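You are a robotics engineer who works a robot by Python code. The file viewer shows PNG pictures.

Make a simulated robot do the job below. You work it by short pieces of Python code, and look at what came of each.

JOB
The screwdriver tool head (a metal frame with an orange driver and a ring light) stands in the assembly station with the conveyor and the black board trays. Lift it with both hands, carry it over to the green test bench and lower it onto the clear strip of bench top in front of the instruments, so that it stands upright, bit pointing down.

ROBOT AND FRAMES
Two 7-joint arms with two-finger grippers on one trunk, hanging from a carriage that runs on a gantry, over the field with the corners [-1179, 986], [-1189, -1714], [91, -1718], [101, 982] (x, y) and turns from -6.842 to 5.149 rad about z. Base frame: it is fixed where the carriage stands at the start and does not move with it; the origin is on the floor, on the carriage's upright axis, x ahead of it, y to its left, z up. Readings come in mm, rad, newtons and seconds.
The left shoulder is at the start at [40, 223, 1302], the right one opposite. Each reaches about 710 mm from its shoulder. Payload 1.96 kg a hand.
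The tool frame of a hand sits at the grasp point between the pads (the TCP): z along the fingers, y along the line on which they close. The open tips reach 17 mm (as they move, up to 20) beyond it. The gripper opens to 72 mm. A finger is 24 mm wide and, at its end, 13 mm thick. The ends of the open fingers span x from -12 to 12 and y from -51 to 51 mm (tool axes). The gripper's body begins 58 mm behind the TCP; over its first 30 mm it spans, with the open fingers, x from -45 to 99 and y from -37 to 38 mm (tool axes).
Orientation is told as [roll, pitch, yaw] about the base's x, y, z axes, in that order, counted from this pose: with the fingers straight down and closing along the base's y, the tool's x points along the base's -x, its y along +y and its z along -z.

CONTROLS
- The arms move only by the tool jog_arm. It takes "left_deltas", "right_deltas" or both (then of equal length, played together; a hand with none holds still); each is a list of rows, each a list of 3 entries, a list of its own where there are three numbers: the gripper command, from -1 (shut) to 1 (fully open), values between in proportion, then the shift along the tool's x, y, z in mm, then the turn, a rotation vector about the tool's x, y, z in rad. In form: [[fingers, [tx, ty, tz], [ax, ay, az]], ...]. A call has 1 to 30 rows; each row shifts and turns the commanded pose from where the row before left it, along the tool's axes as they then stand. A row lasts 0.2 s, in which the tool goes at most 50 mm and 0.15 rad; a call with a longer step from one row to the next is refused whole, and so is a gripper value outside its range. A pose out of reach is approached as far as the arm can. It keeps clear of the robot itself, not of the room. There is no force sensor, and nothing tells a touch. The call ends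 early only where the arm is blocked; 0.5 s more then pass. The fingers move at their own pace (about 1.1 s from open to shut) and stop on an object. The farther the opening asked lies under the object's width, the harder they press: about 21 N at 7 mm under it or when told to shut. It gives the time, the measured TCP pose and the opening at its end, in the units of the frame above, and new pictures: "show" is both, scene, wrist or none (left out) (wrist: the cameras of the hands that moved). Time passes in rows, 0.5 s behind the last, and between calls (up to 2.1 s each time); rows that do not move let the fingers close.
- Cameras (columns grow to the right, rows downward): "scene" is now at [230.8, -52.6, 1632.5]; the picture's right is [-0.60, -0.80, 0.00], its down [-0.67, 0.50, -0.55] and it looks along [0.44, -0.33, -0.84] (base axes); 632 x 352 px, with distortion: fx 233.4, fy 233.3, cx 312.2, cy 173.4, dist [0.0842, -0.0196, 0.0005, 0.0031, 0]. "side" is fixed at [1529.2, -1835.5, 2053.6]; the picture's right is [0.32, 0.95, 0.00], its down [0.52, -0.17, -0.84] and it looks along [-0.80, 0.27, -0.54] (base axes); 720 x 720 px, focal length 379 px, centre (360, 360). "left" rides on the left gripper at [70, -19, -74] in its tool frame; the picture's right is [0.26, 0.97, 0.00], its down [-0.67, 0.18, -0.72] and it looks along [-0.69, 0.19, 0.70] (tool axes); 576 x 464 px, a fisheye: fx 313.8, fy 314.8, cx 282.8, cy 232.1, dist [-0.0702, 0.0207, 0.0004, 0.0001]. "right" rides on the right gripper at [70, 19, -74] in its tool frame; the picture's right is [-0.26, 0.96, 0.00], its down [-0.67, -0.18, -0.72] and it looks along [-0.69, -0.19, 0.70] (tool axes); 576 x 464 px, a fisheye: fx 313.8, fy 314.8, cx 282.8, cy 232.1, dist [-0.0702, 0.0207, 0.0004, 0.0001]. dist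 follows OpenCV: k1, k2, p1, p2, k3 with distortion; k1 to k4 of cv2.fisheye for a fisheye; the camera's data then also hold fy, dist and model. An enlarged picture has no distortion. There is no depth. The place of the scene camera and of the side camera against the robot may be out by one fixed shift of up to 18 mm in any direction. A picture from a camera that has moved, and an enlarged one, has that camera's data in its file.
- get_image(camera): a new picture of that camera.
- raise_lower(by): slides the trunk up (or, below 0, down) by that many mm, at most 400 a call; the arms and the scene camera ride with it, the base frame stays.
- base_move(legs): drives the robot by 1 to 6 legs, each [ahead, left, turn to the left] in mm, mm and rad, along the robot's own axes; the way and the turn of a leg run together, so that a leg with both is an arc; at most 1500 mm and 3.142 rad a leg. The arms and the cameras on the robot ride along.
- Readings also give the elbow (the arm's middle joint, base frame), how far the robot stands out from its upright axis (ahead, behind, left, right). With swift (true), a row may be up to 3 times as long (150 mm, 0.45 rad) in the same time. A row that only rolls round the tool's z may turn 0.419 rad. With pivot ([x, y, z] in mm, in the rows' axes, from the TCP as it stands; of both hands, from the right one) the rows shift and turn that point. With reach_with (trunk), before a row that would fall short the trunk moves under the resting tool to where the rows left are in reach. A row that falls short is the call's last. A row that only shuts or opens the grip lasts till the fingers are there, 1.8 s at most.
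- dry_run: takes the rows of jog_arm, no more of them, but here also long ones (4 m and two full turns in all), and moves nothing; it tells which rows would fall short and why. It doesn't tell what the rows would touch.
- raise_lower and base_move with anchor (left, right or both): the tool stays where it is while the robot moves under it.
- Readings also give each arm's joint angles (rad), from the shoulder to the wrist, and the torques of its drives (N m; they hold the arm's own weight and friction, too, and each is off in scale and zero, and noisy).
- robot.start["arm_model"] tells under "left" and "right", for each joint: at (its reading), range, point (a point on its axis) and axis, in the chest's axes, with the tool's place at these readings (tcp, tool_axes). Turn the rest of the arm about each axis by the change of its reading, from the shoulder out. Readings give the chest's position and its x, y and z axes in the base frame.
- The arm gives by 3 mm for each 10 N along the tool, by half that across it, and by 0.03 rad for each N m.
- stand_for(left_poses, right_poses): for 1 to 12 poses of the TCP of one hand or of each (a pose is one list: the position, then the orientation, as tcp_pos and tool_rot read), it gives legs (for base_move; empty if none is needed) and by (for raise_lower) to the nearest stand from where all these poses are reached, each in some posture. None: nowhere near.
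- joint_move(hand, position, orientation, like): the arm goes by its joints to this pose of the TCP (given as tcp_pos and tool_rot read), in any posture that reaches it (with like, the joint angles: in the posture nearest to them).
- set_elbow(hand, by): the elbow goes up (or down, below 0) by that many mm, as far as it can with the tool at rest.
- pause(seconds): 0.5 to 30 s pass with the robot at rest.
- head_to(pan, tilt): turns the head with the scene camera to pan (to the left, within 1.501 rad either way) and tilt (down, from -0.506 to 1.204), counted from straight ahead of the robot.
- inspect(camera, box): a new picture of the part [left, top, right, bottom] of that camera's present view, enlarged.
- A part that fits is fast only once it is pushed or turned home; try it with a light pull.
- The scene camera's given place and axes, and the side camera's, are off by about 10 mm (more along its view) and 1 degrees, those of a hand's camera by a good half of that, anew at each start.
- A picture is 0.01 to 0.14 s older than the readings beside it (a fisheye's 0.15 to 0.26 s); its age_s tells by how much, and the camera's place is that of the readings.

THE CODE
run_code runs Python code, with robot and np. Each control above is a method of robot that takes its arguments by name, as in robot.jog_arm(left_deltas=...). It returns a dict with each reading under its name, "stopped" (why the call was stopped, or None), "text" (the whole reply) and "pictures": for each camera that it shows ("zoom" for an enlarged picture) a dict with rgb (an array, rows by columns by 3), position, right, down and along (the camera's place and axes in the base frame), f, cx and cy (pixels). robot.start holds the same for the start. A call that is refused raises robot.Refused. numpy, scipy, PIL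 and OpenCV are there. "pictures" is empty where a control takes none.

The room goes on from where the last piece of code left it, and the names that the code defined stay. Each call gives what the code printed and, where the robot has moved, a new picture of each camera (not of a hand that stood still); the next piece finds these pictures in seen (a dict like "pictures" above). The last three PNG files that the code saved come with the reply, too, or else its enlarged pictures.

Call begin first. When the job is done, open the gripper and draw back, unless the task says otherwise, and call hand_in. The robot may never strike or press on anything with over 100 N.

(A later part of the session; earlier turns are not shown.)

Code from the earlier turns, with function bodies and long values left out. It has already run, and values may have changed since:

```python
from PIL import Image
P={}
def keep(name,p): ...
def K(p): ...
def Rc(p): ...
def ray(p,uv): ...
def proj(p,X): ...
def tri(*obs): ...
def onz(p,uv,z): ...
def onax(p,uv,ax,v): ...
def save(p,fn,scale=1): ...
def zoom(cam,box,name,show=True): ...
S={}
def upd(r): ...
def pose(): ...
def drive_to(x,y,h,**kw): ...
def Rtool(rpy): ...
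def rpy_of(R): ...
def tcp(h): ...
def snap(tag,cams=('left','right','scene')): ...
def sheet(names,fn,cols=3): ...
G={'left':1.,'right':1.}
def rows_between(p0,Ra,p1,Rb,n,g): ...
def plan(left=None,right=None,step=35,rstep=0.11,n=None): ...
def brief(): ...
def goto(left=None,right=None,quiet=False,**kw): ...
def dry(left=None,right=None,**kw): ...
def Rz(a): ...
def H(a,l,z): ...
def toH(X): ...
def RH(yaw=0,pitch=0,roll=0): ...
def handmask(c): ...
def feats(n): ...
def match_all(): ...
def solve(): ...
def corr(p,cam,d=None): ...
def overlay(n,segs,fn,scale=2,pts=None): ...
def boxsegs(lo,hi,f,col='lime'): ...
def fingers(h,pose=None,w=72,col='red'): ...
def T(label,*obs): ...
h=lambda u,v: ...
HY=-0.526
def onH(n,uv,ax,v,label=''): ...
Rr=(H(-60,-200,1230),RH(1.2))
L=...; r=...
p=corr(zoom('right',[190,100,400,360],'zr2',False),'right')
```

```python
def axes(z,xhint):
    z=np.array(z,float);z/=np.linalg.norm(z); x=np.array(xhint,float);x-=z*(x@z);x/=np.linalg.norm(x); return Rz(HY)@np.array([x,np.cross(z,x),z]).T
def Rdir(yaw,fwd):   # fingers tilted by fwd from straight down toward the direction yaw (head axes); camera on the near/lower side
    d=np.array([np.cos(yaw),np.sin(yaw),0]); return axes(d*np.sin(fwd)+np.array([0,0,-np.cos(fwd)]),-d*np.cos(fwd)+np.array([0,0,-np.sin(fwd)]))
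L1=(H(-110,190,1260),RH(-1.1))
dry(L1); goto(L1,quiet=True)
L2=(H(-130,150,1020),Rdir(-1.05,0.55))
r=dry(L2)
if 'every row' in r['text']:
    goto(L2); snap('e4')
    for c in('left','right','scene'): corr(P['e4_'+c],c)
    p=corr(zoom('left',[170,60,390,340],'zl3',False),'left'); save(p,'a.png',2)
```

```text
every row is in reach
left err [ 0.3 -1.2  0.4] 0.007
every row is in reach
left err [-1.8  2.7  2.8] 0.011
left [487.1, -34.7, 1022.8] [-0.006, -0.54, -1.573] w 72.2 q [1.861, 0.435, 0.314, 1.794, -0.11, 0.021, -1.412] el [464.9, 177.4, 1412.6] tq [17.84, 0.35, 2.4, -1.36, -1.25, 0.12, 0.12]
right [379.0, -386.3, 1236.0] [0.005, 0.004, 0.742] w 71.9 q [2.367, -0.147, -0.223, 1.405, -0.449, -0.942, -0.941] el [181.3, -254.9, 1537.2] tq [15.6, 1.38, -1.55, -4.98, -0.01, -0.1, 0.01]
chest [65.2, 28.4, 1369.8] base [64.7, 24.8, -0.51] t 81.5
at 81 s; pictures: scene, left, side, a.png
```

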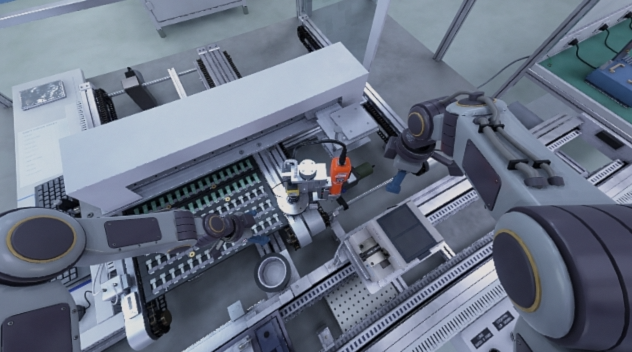

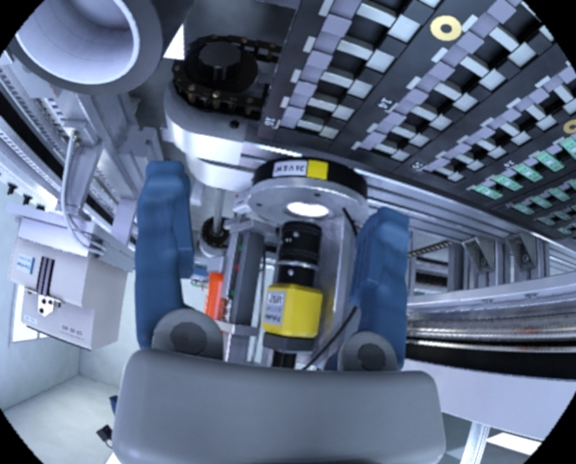

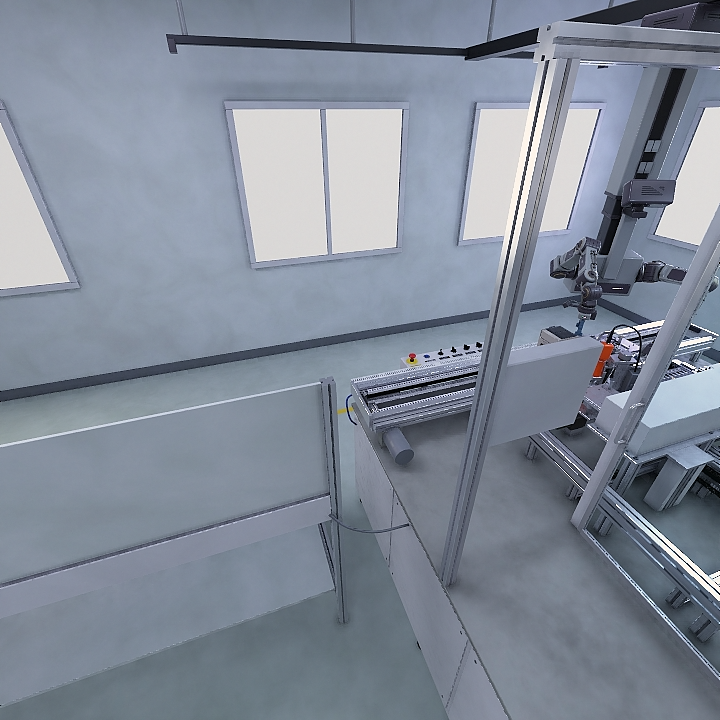

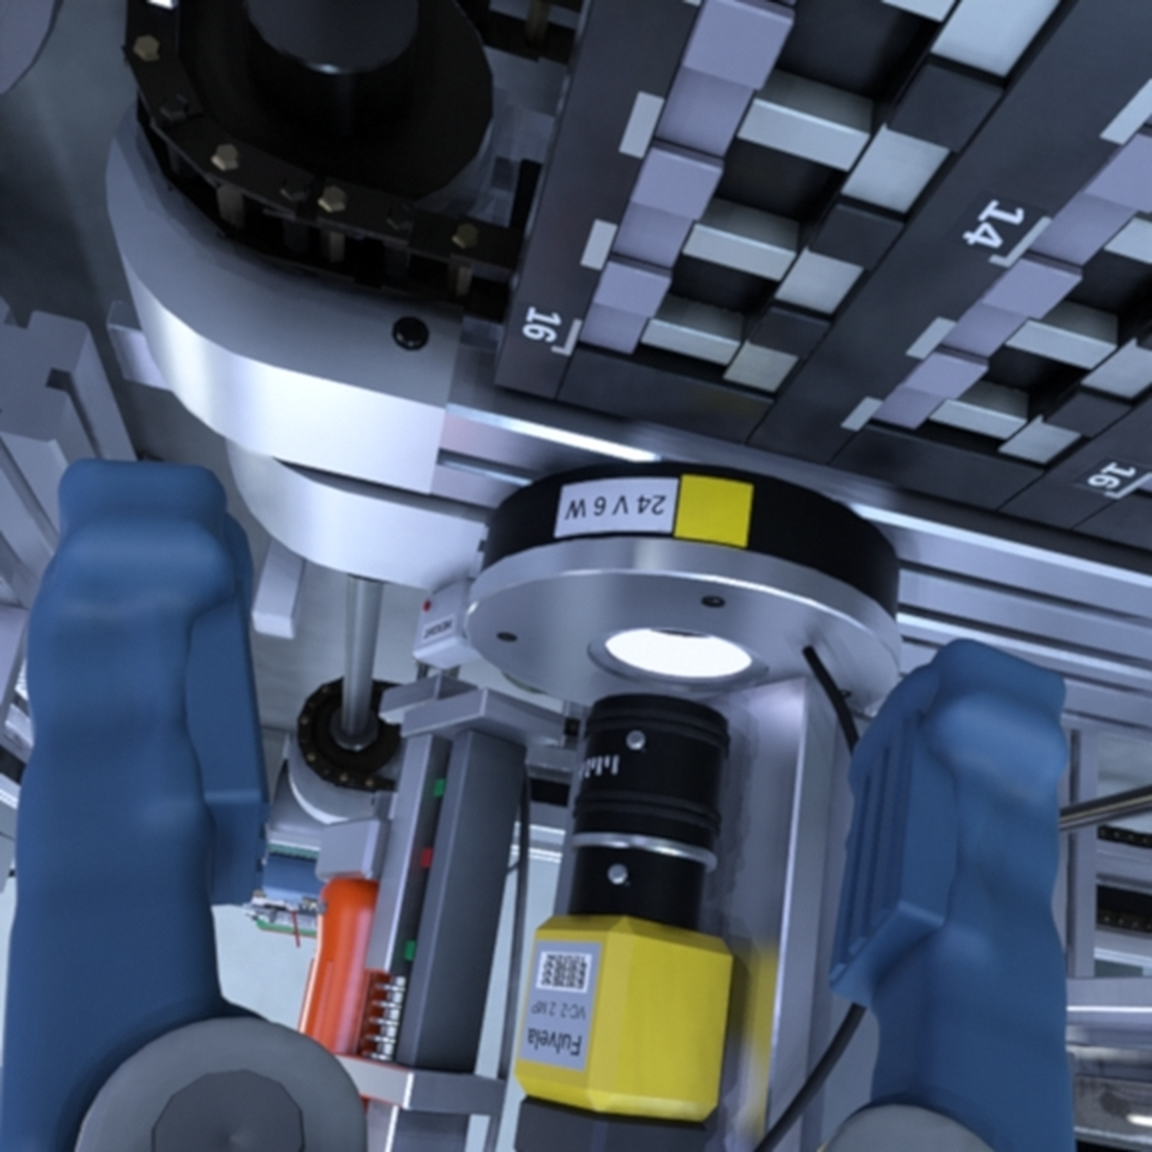

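```python
L2=(H(-175,55,1035),Rdir(-0.6,0.45))
r=dry(L2)
if 'every row' in r['text']:
    goto(L2); snap('e5')
    for c in('left','right','scene'): corr(P['e5_'+c],c)
    p=corr(zoom('left',[170,100,390,320],'zl4',False),'left'); save(p,'a.png',2)
```

```text
every row is in reach
left err [ 0.  -2.3 -2. ] 0.013
left [402.3, -99.3, 1033.0] [0.001, -0.462, -1.123] w 72.2 q [1.834, 0.115, 0.644, 1.974, 0.417, 0.461, -0.55] el [440.4, 91.1, 1418.5] tq [16.39, 1.02, 3.17, -1.34, -0.45, 0.5, 0.13]
right [379.0, -386.2, 1235.9] [0.005, 0.004, 0.742] w 71.9 q [2.363, -0.148, -0.225, 1.407, -0.447, -0.939, -0.941] el [182.8, -254.3, 1539.6] tq [16.62, 1.14, -1.48, -4.6, -0.05, -0.03, -0.03]
chest [64.7, 28.4, 1370.7] base [64.8, 24.8, -0.51] t 83.0
at 83 s; pictures: scene, left, side, a.png
```

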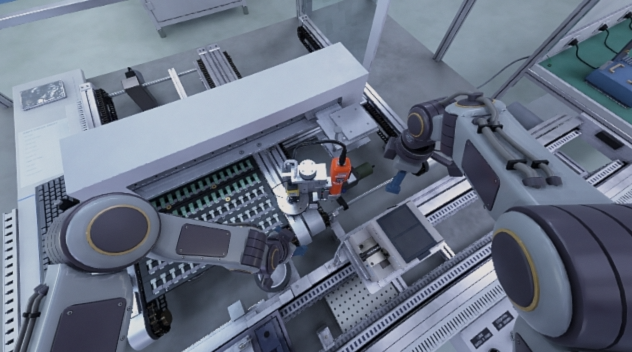

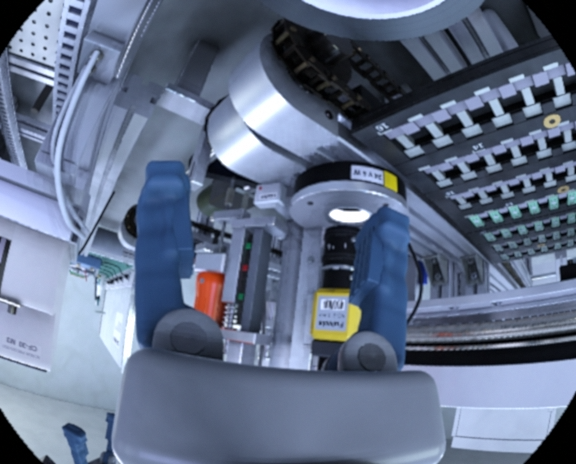

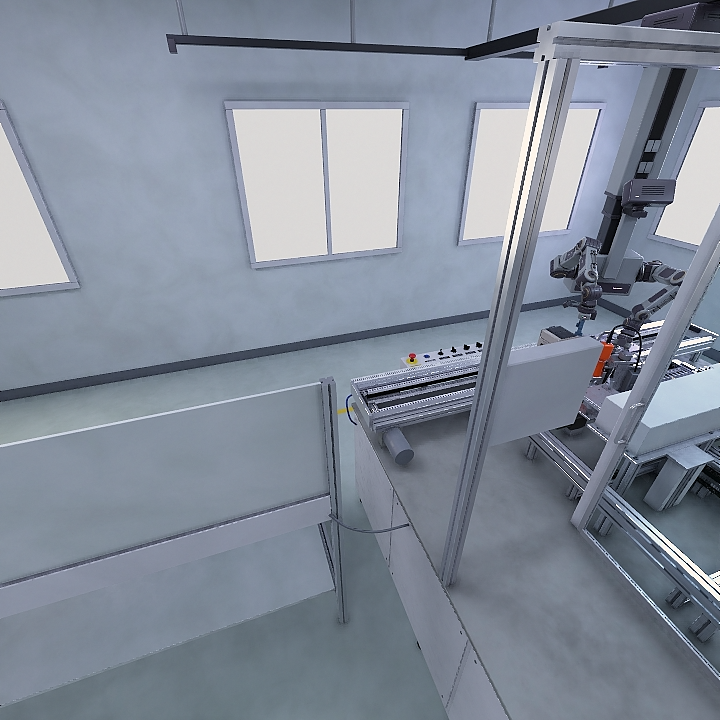

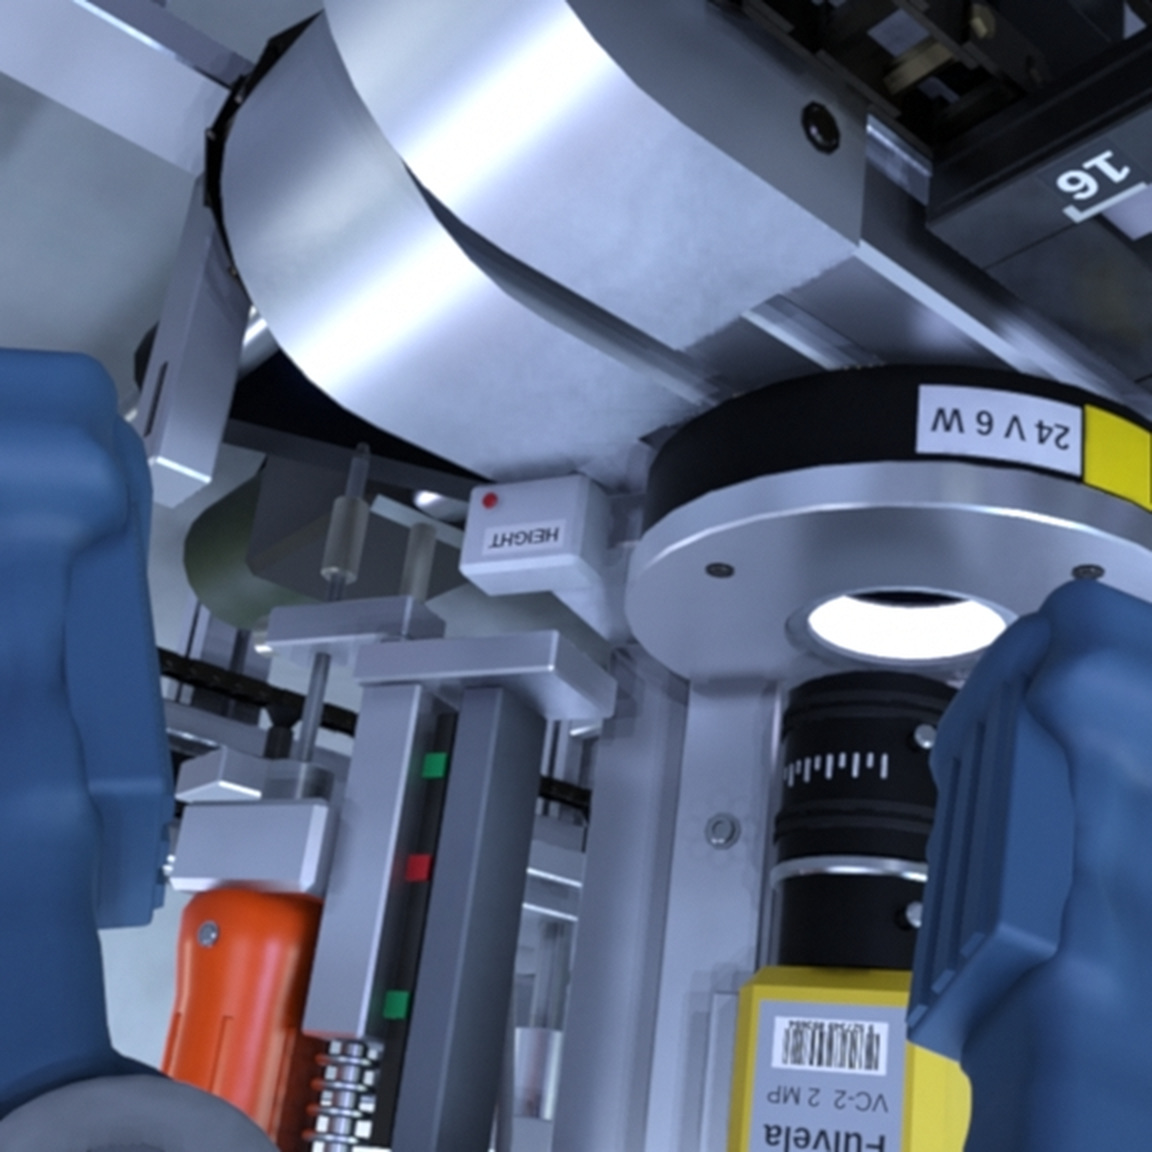

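```python
t=lambda u,v:(u/1.5,v/1.5)
T('bit',('zl4',h(362,443)),('zr1',h(606,160)),('z4',t(334,179)),('zr2',h(584,148)))
T('pin',('zl4',h(423,524)),('z4',t(392,213)),('z3',h(696,379)))
T('label corner bot',('zl4',h(1084,406)),('zl3',h(680,476)))
T('label corner top',('zl4',h(1081,475)),('zl3',h(673,535)))
T('label corner2 bot',('zl4',h(920,385)),('zl3',h(562,486)))
T('rail corner',('zl4',h(858,245)),('zl3',h(447,407)))
T('red led',('zl4',h(489,499)),('zl3',h(427,605)),('z4',t(505,186)))
T('ring screw L',('zl4',h(1088,571)),('zl3',h(713,601)),('zl2',h(449,292)),('zl1',h(399,131)))
T('ring screw R',('zl4',h(719,570)),('zl3',h(506,636)),('zl1',h(385,297)))
T('drv low screw',('zl4',h(207,933)),('z4',t(361,339)),('zr2',h(658,313)))
T('slide red',('zl4',h(418,867)),('zl3',h(426,858)),('z4',t(461,344)))
onH('zl4',h(581,474),0,-40,'height blk bot corner')
print('bench')
T('dish',('bl2',t(305,364)),('br2',t(234,604)),('c3_right',(283,181)),('c2_left',(232,146)))
T('yellow',('bl2',t(575,440)),('br2',t(478,529)),('c2_left',(343,215)),('c5_right',(327,110)),('c5_left',(169,65)))
T('blue base screw',('bl2',t(601,152)),('br2',t(458,319)))
T('stain',('c0_left',(241,211)),('c1_left',(230,278)),('c5_right',(102,144)),('c4_right',(226,251)),('c1_right',(456,289)))
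T('stain2',('c0_left',(229,276)),('c5_right',(56,204)),('c4_right',(214,306)),('h8',(305,147.5)))
for uv in [(190,0),(150,300),(118,560),(85,850)]: print('edge inner',onz('bl2',t(*uv),830).round())
for uv in [(258,408),(335,420),(352,322),(268,308)]: print('dish',onz('bl2',t(*uv),840).round())
for uv in [(467,437),(405,527),(358,640),(375,733),(330,828)]: print('instr',onz('bl2',t(*uv),835).round())
```

```text
bit [ 476.6 -301.8  898.5] H [ -7.8 -84.8 898.5] res [1.3 1.5 0.5 1.2]
pin [ 483.3 -278.9  924.8] H [-13.6 -61.6 924.8] res [2.3 0.1 2.2]
label corner bot [ 520.5 -129.6  934.4] H [-56.4  86.1 934.4] res [0.6 0.6]
label corner top [ 520.8 -130.3  947.2] H [-55.8  85.7 947.2] res [0.2 0.2]
label corner2 bot [ 498.2 -145.3  934.9] H [-67.8  61.3 934.9] res [0.5 0.5]
rail corner [ 470.4 -135.   928.6] H [-97.   56.3 928.6] res [0.4 0.4]
red led [ 474.7 -232.5  937.3] H [-44.3 -25.8 937.3] res [1.  1.3 1.1]
ring screw L [ 532.1 -135.4  958.1] H [-43.4  86.9 958.1] res [0.9 0.8 0.3 0.2]
ring screw R [ 494.8 -184.9  958.3] H [-50.8  25.4 958.3] res [1.  0.8 0.5]
drv low screw [ 459.5 -293.6 1023.6] H [ -26.7  -86.3 1023.6] res [1.  0.3 0.8]
slide red [ 489.4 -261.6 1006.2] H [ -17.   -43.6 1006.2] res [0.9 1.2 1. ]
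height blk bot corner [-40.   -9.4 931.3]
bench
dish [   84.3 -2086.    858.5] H [  548.7 -1824.8   858.5] res [0.5 0.4 0.5 0.4]
yellow [  300.  -2073.5   895.4] H [  728.9 -1705.7   895.4] res [3.3 1.8 4.3 5.  4.2]
blue base screw [  242.6 -1915.2   851.4] H [  599.8 -1597.6   851.4] res [0.4 0.4]
stain [   65.3 -2562.2   849.6] H [  771.3 -2246.1   849.6] res [1.7 2.5 6.7 2.5 1.4]
stain2 [   73.5 -2864.4   872. ] H [  930.1 -2503.4   872. ] res [ 3.  12.   7.5  3. ]
edge inner [  -40. -1921.   830.]
edge inner [  -41. -2083.   830.]
edge inner [  -41. -2299.   830.]
edge inner [  -36. -2719.   830.]
dish [   58. -2131.   840.]
dish [  123. -2123.   840.]
dish [  114. -2053.   840.]
dish [   48. -2062.   840.]
instr [  237. -2106.   835.]
instr [  215. -2193.   835.]
instr [  213. -2317.   835.]
instr [  272. -2426.   835.]
instr [  270. -2586.   835.]
at 83 s; pictures: none, as the robot has not moved
```

```python
def grip(left=None,right=None,n=1):
    a={}
    if left is not None: G['left']=left; a['left_deltas']=[[left,[0,0,0],[0,0,0]]]*n
    if right is not None: G['right']=right; a['right_deltas']=[[right,[0,0,0],[0,0,0]]]*n
    r=upd(robot.jog_arm(**a)); print('widths',S['left_width'],S['right_width']); return r
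ims=[]
uv=proj('e5_scene',tcp('left')[0])[0]; print(uv)
for g in (1,0.2,-0.05,-1):
    grip(left=g,n=2)
    ims.append(corr(robot.get_image(camera='left')['pictures']['left'],'left'))
    keep('g%g'%g,ims[-1])
o=Image.new('RGB',(1728,1392))
for i,(p,w) in enumerate(zip(ims,(72,43,34,0))): o.paste(overlay(p,fingers('left',w=w),None,1.5),(864*(i%2),696*(i//2)))
o.save('a.png')
grip(left=1)
```

```text
[287.784 240.662]
widths 72.2 71.9
widths 42.9 71.9
widths 33.9 71.9
widths 0.1 71.9
widths 71.6 71.9
at 88 s; pictures: scene, side, a.png
```

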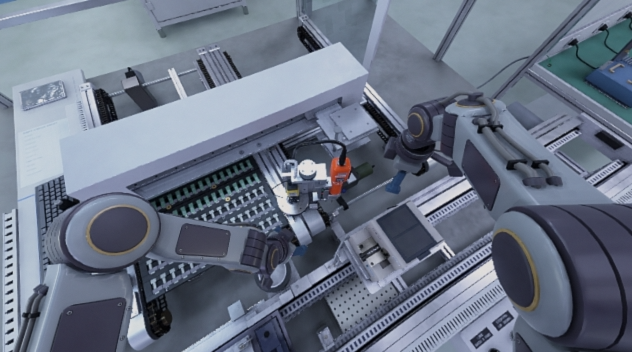

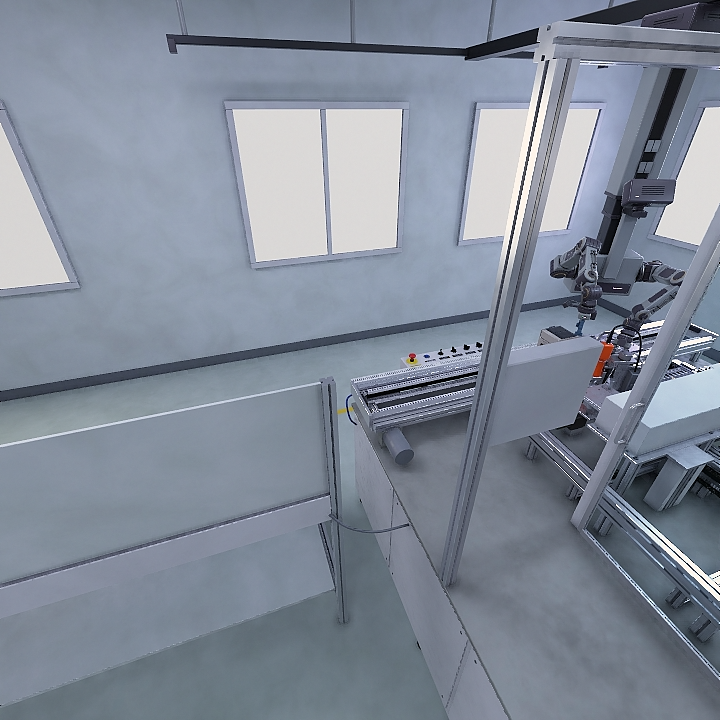

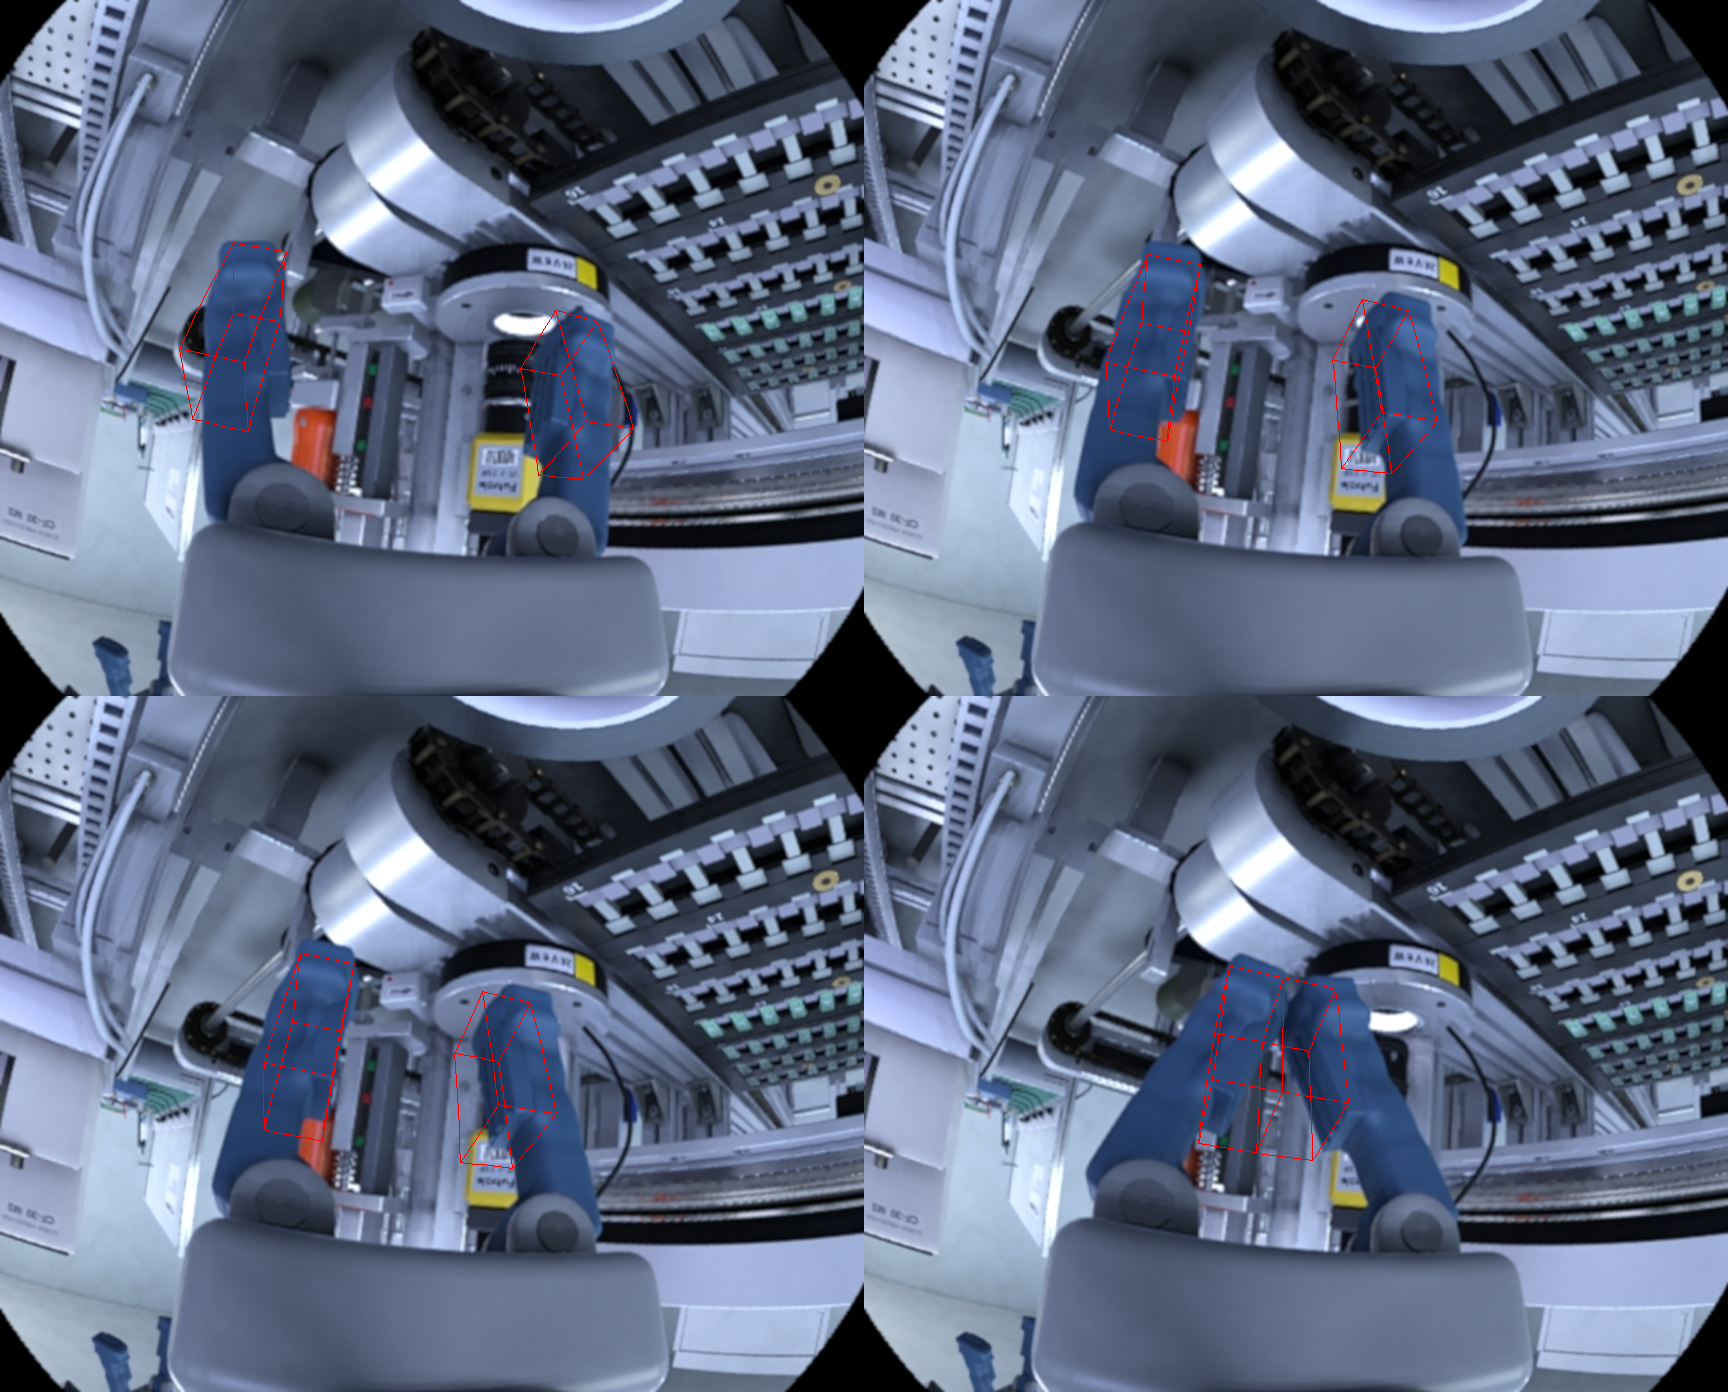

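```python
T('plate screw',('zl4',h(721,830)),('z8',h(571,465)),('z6',(252,229)),('z3',h(561,307)))
T('cam label c',('zl4',h(830,1043)),('zl3',h(563,970)),('z6',(311,268)))
for uv in [(742,990),(738,1140),(905,1100)]: onH('zl4',h(*uv),0,-34,'cam edge')
for uv in [(690,690),(665,1140),(600,740),(555,1140)]: onH('zl4',h(*uv),0,0,'column edge (a=0)')
for uv in [(515,1080),(590,1108),(712,1118),(731,955)]: onH('zl3',h(*uv),1,66,'cam side (l=66)')
for uv in [(724,345),(841,335),(729,400),(822,402)]: onH('z8',h(*uv),2,1185,'drv (z=1185)')
for uv in [(288,610),(281,755),(457,610)]: onH('z4',t(*uv),0,-24,'drv edge (a=-24)')
for uv in [(565,540),(572,720),(735,510),(785,770)]: onH('zr1',h(*uv),1,-106,'drv edge (l=-106)')
for uv in [(635,553),(632,520)]: onH('zr1',h(*uv),1,-113,'lever')
T('feeder screw',('z3',h(938,573)),('s_right',(320,73)),('e1_right',(393,57)))
T('feeder body corner',('s_right',(262,188)),('e1_right',(342,107)))
p,R=tcp('left'); pr,Rr_=tcp('right')
goto((p+[0,0,190],R),(pr+[0,0,80],Rr_),quiet=True)
b=H(-600,-15,0); drive_to(b[0],b[1],HY)
r=upd(robot.raise_lower(by=-70)); brief()
```

```text
plate screw [ 532.6 -221.8  992.3] H [  0.4  12.4 992.3] res [1.4 1.8 1.  0.5]
cam label c [ 518.2 -173.3 1036.7] H [ -36.4   47.2 1036.7] res [1.4 1.4 1.4]
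cam edge [ -34.    30.5 1030. ]
cam edge [ -34.    31.9 1054.4]
cam edge [ -34.    58.6 1045.7]
column edge (a=0) [  0.    4.3 962.4]
column edge (a=0) [   0.     8.4 1054.1]
column edge (a=0) [  0.  -14.9 973.5]
column edge (a=0) [   0.   -14.1 1056.3]
cam side (l=66) [ -59.5   66.  1059.5]
cam side (l=66) [ -38.5   66.  1063.6]
cam side (l=66) [   0.    66.  1063.7]
cam side (l=66) [   0.5   66.  1026.9]
drv (z=1185) [ -25.1  -59.3 1185. ]
drv (z=1185) [ -19.4 -110.6 1185. ]
drv (z=1185) [ -51.6  -60.6 1185. ]
drv (z=1185) [ -52.  -100.2 1185. ]
drv edge (a=-24) [ -24.  -112.6 1130.4]
drv edge (a=-24) [ -24.  -114.7 1168.8]
drv edge (a=-24) [ -24.   -64.5 1123.4]
drv edge (l=-106) [  11.4 -106.  1124.1]
drv edge (l=-106) [  11.7 -106.  1178.8]
drv edge (l=-106) [ -29.3 -106.  1123.6]
drv edge (l=-106) [ -29.2 -106.  1198.2]
lever [  -5.5 -113.  1139.7]
lever [  -5.6 -113.  1128.7]
feeder screw [ 287.2 -255.4 1092.6] H [-195.  -139.8 1092.6] res [2.  3.5 1.7]
feeder body corner [ 319.6 -298.  1145.6] H [-145.6 -160.4 1145.6] res [0. 0.]
left err [ 3.   0.7 -2.1] 0.008
right err [ 0.   2.3 -0.3] 0.0
base [1.0, 60.2, -0.517] t 91.0
left [337.2, -74.4, 1151.7] [-0.003, -0.456, -1.14] w 71.6 q [2.435, 0.293, 0.883, 2.211, 0.628, -0.028, -0.342] el [329.0, 190.2, 1485.6] tq [13.82, 1.37, 2.85, -4.84, -0.45, 0.61, 0.05]
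right [309.0, -360.1, 1245.1] [0.003, 0.004, 0.726] w 71.9 q [2.494, -0.093, -0.178, 1.306, -0.469, -1.169, -0.901] el [88.1, -226.9, 1493.0] tq [15.09, -0.05, -1.22, -5.03, 0.03, 0.03, -0.01]
chest [-0.7, 59.8, 1302.5] base [0.7, 60.3, -0.515] t 92.5
at 92 s; pictures: scene, right, left, side
```

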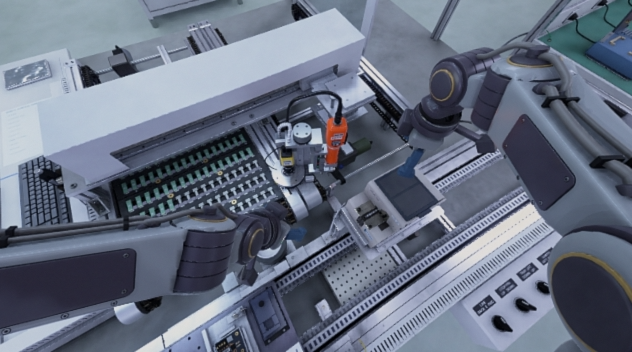

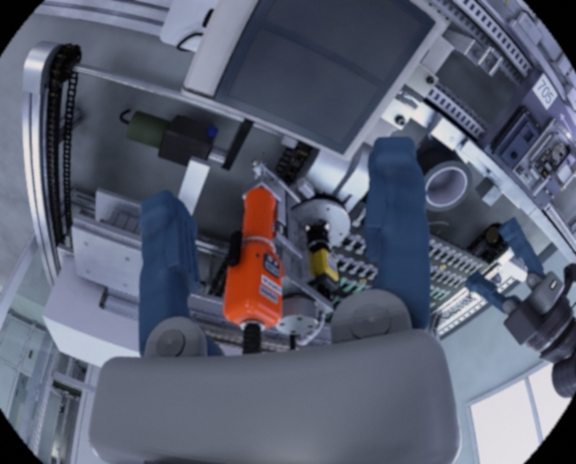

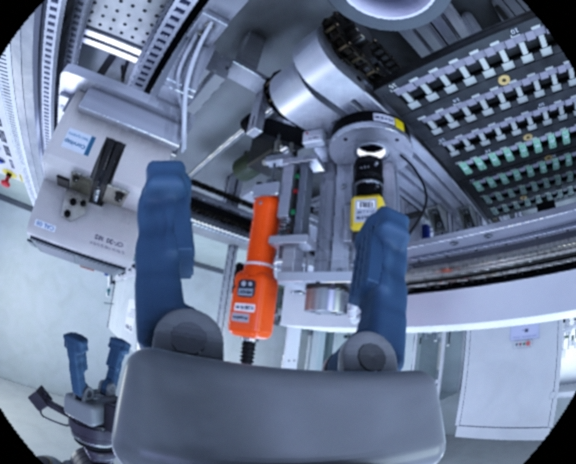

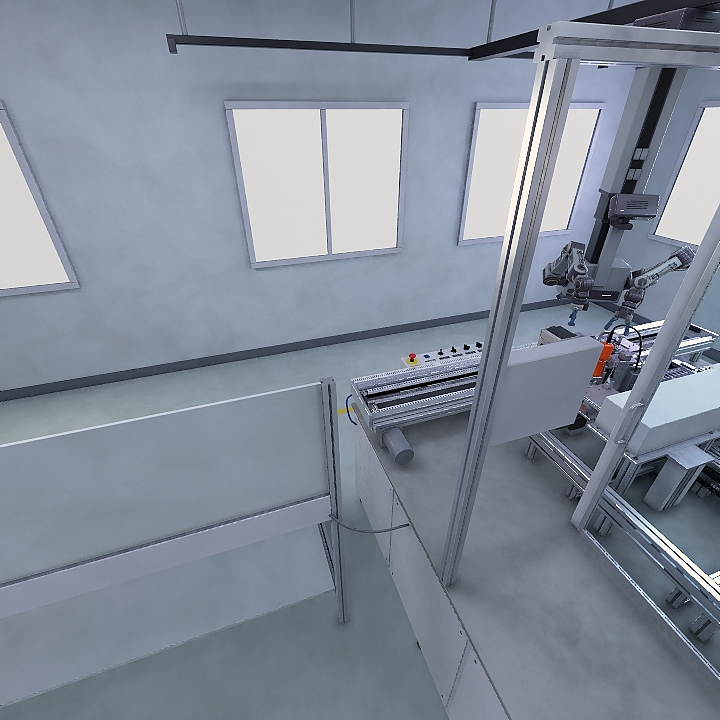

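```python
snap('f0')
for c in('left','right','scene'): corr(P['f0_'+c],c)
p=corr(zoom('left',[210,100,440,370],'zl5',False),'left'); save(p,'a.png',2)
TL=1.047
RG=Rdir(0,TL); ap=RG[:,2]
GL=H(-24,48,1049); GR=H(-11,-87,1168)
dry((GL,RG),(GR,RG))
Lw=(GL-ap*100,RG); Rw=(GR-ap*90+[0,0,45],RG)
r=dry(Lw,Rw)
if 'every row' in r['text']:
    goto(Lw,Rw,step=25,rstep=0.08)
```

```text
every row is in reach
every row is in reach
left err [-0.5  2.3  1. ] 0.002
right err [-0.9  2.7  1.1] 0.005
left [454.0, -133.1, 1100.0] [0.003, -1.047, -0.528] w 71.6 q [2.044, -0.101, 0.733, 1.805, 0.932, 0.723, 0.34] el [330.9, 72.5, 1400.4] tq [17.79, 1.75, 2.2, -3.98, 0.68, 1.16, 0.16]
right [404.5, -260.3, 1259.1] [-0.005, -1.049, -0.525] w 71.9 q [2.667, -0.164, 0.531, 1.878, 0.541, 0.216, 0.321] el [71.7, -176.5, 1518.8] tq [12.61, 3.9, -0.16, -4.93, 0.34, 0.95, 0.0]
chest [-0.8, 59.9, 1302.0] base [0.7, 60.3, -0.515] t 97.0
at 97 s; pictures: scene, right, left, side, a.png
```

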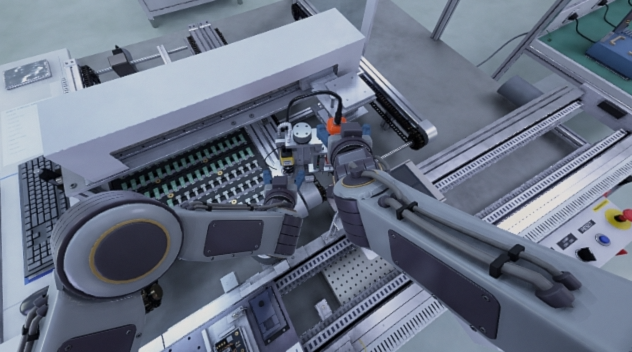

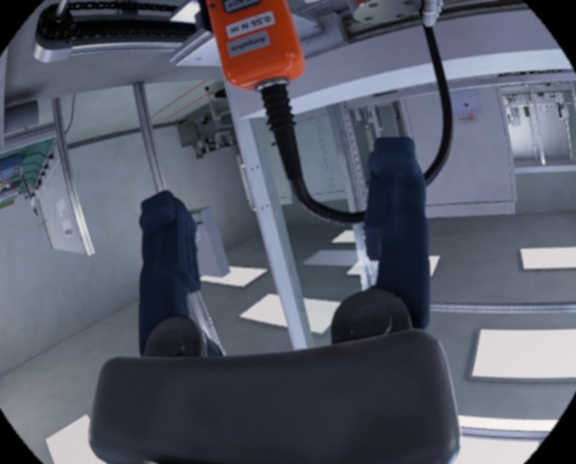

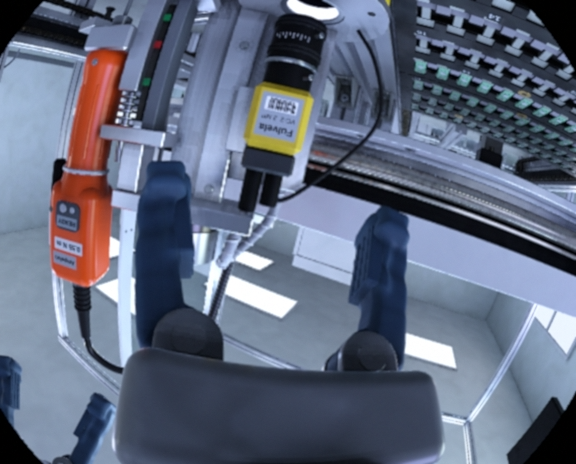

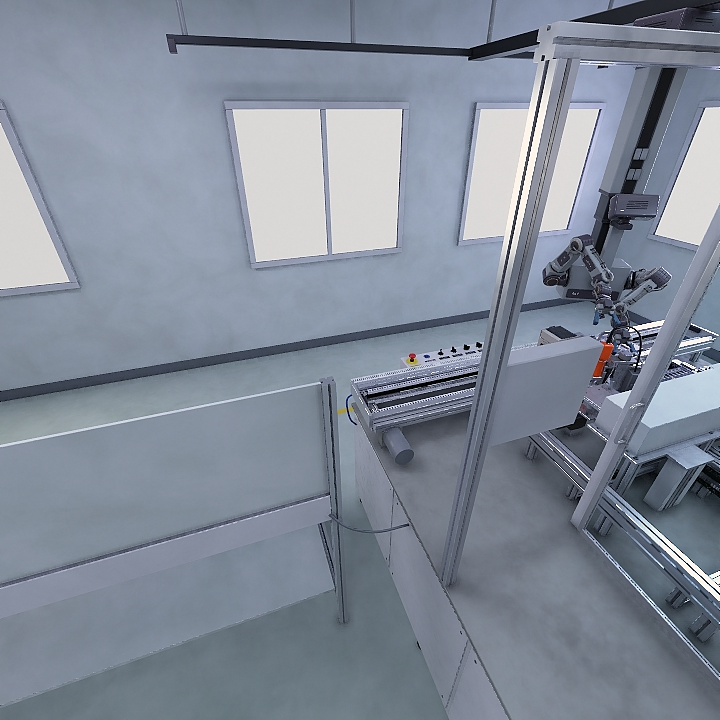

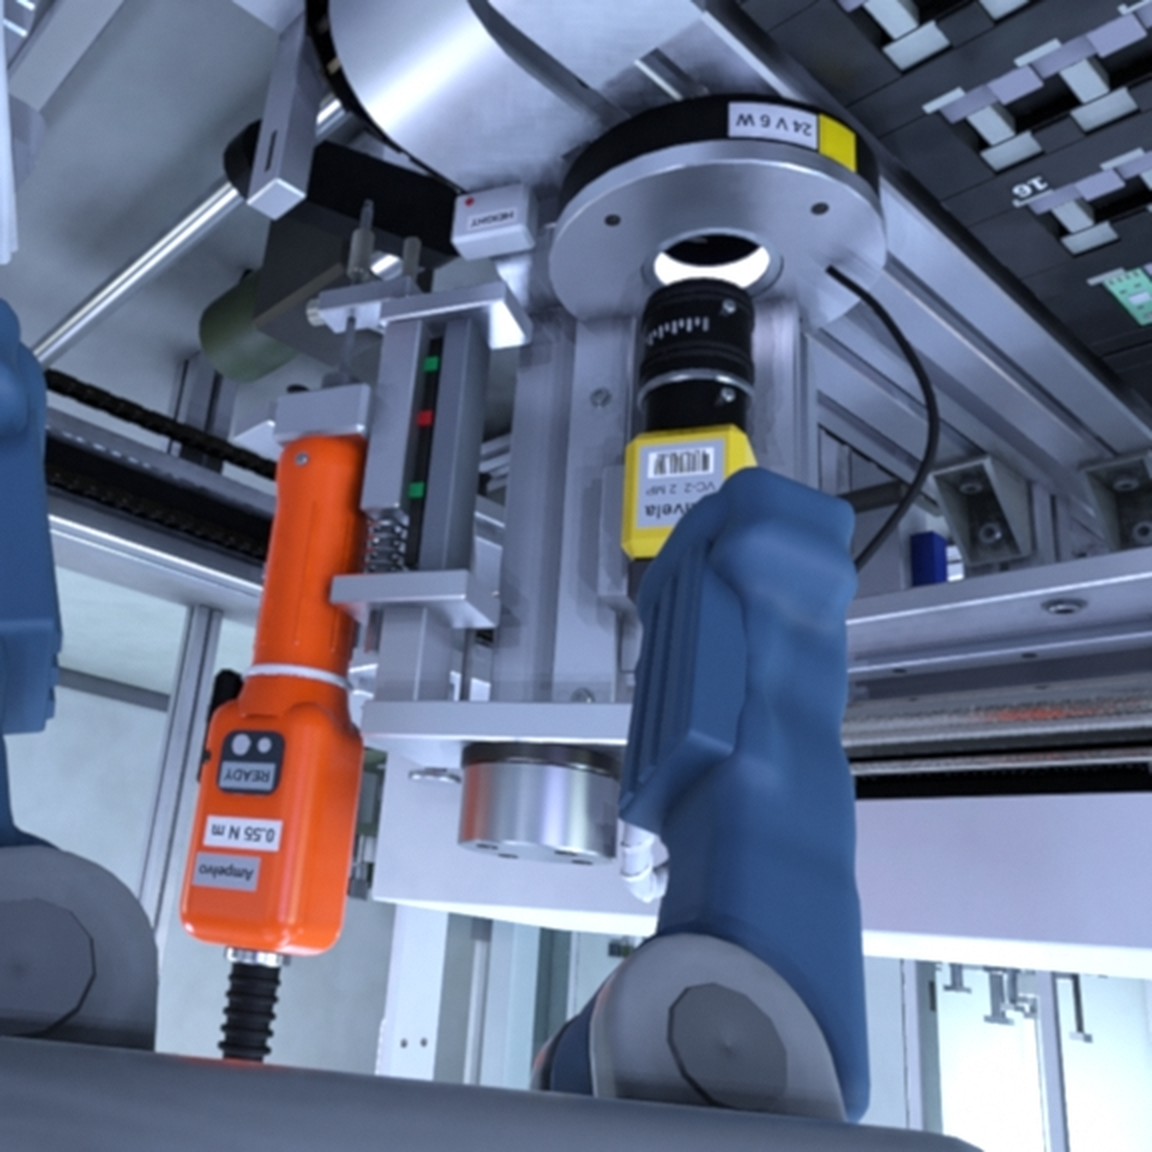

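```python
goto((GL-ap*60,RG),(GR-ap*65,RG),step=15)
snap('f1')
for c in('left','right','scene'): corr(P['f1_'+c],c)
fH=lambda v:H(*v)
MODEL=boxsegs([-36,31,1027],[-2,64,1065],fH)+boxsegs([-29,-111,1118],[11,-62,1192],fH)+boxsegs([-28,-52,1110],[27,46,1121],fH,'cyan')+boxsegs([1,5,957],[14,79,1091],fH,'cyan')
overlay('f1_left',MODEL+fingers('left',(GL,RG),54),'a.png');overlay('f1_right',MODEL+fingers('right',(GR,RG),72),'b.png')
p=corr(zoom('scene',[260,90,380,220],'z9',False),'scene'); save(p,'c.png',2)
```

```text
left err [ 1.1 -2.4 -1.8] 0.003
right err [ 1.8 -1.2 -0.9] 0.003
left [485.5, -155.2, 1077.2] [0.005, -1.047, -0.528] w 71.6 q [1.957, -0.124, 0.646, 1.602, 0.757, 0.677, 0.18] el [331.8, 66.3, 1376.0] tq [20.15, 2.17, 2.03, -4.14, 0.19, 1.19, 0.09]
right [425.9, -275.1, 1199.6] [-0.002, -1.049, -0.522] w 71.9 q [2.447, -0.187, 0.485, 1.778, 0.548, 0.346, 0.3] el [111.6, -190.2, 1478.5] tq [14.15, 4.4, 0.46, -4.41, 0.39, 1.02, 0.03]
chest [-1.2, 59.3, 1300.6] base [0.7, 60.3, -0.515] t 98.6
at 99 s; pictures: scene, right, left, side, a.png, b.png, c.png
```

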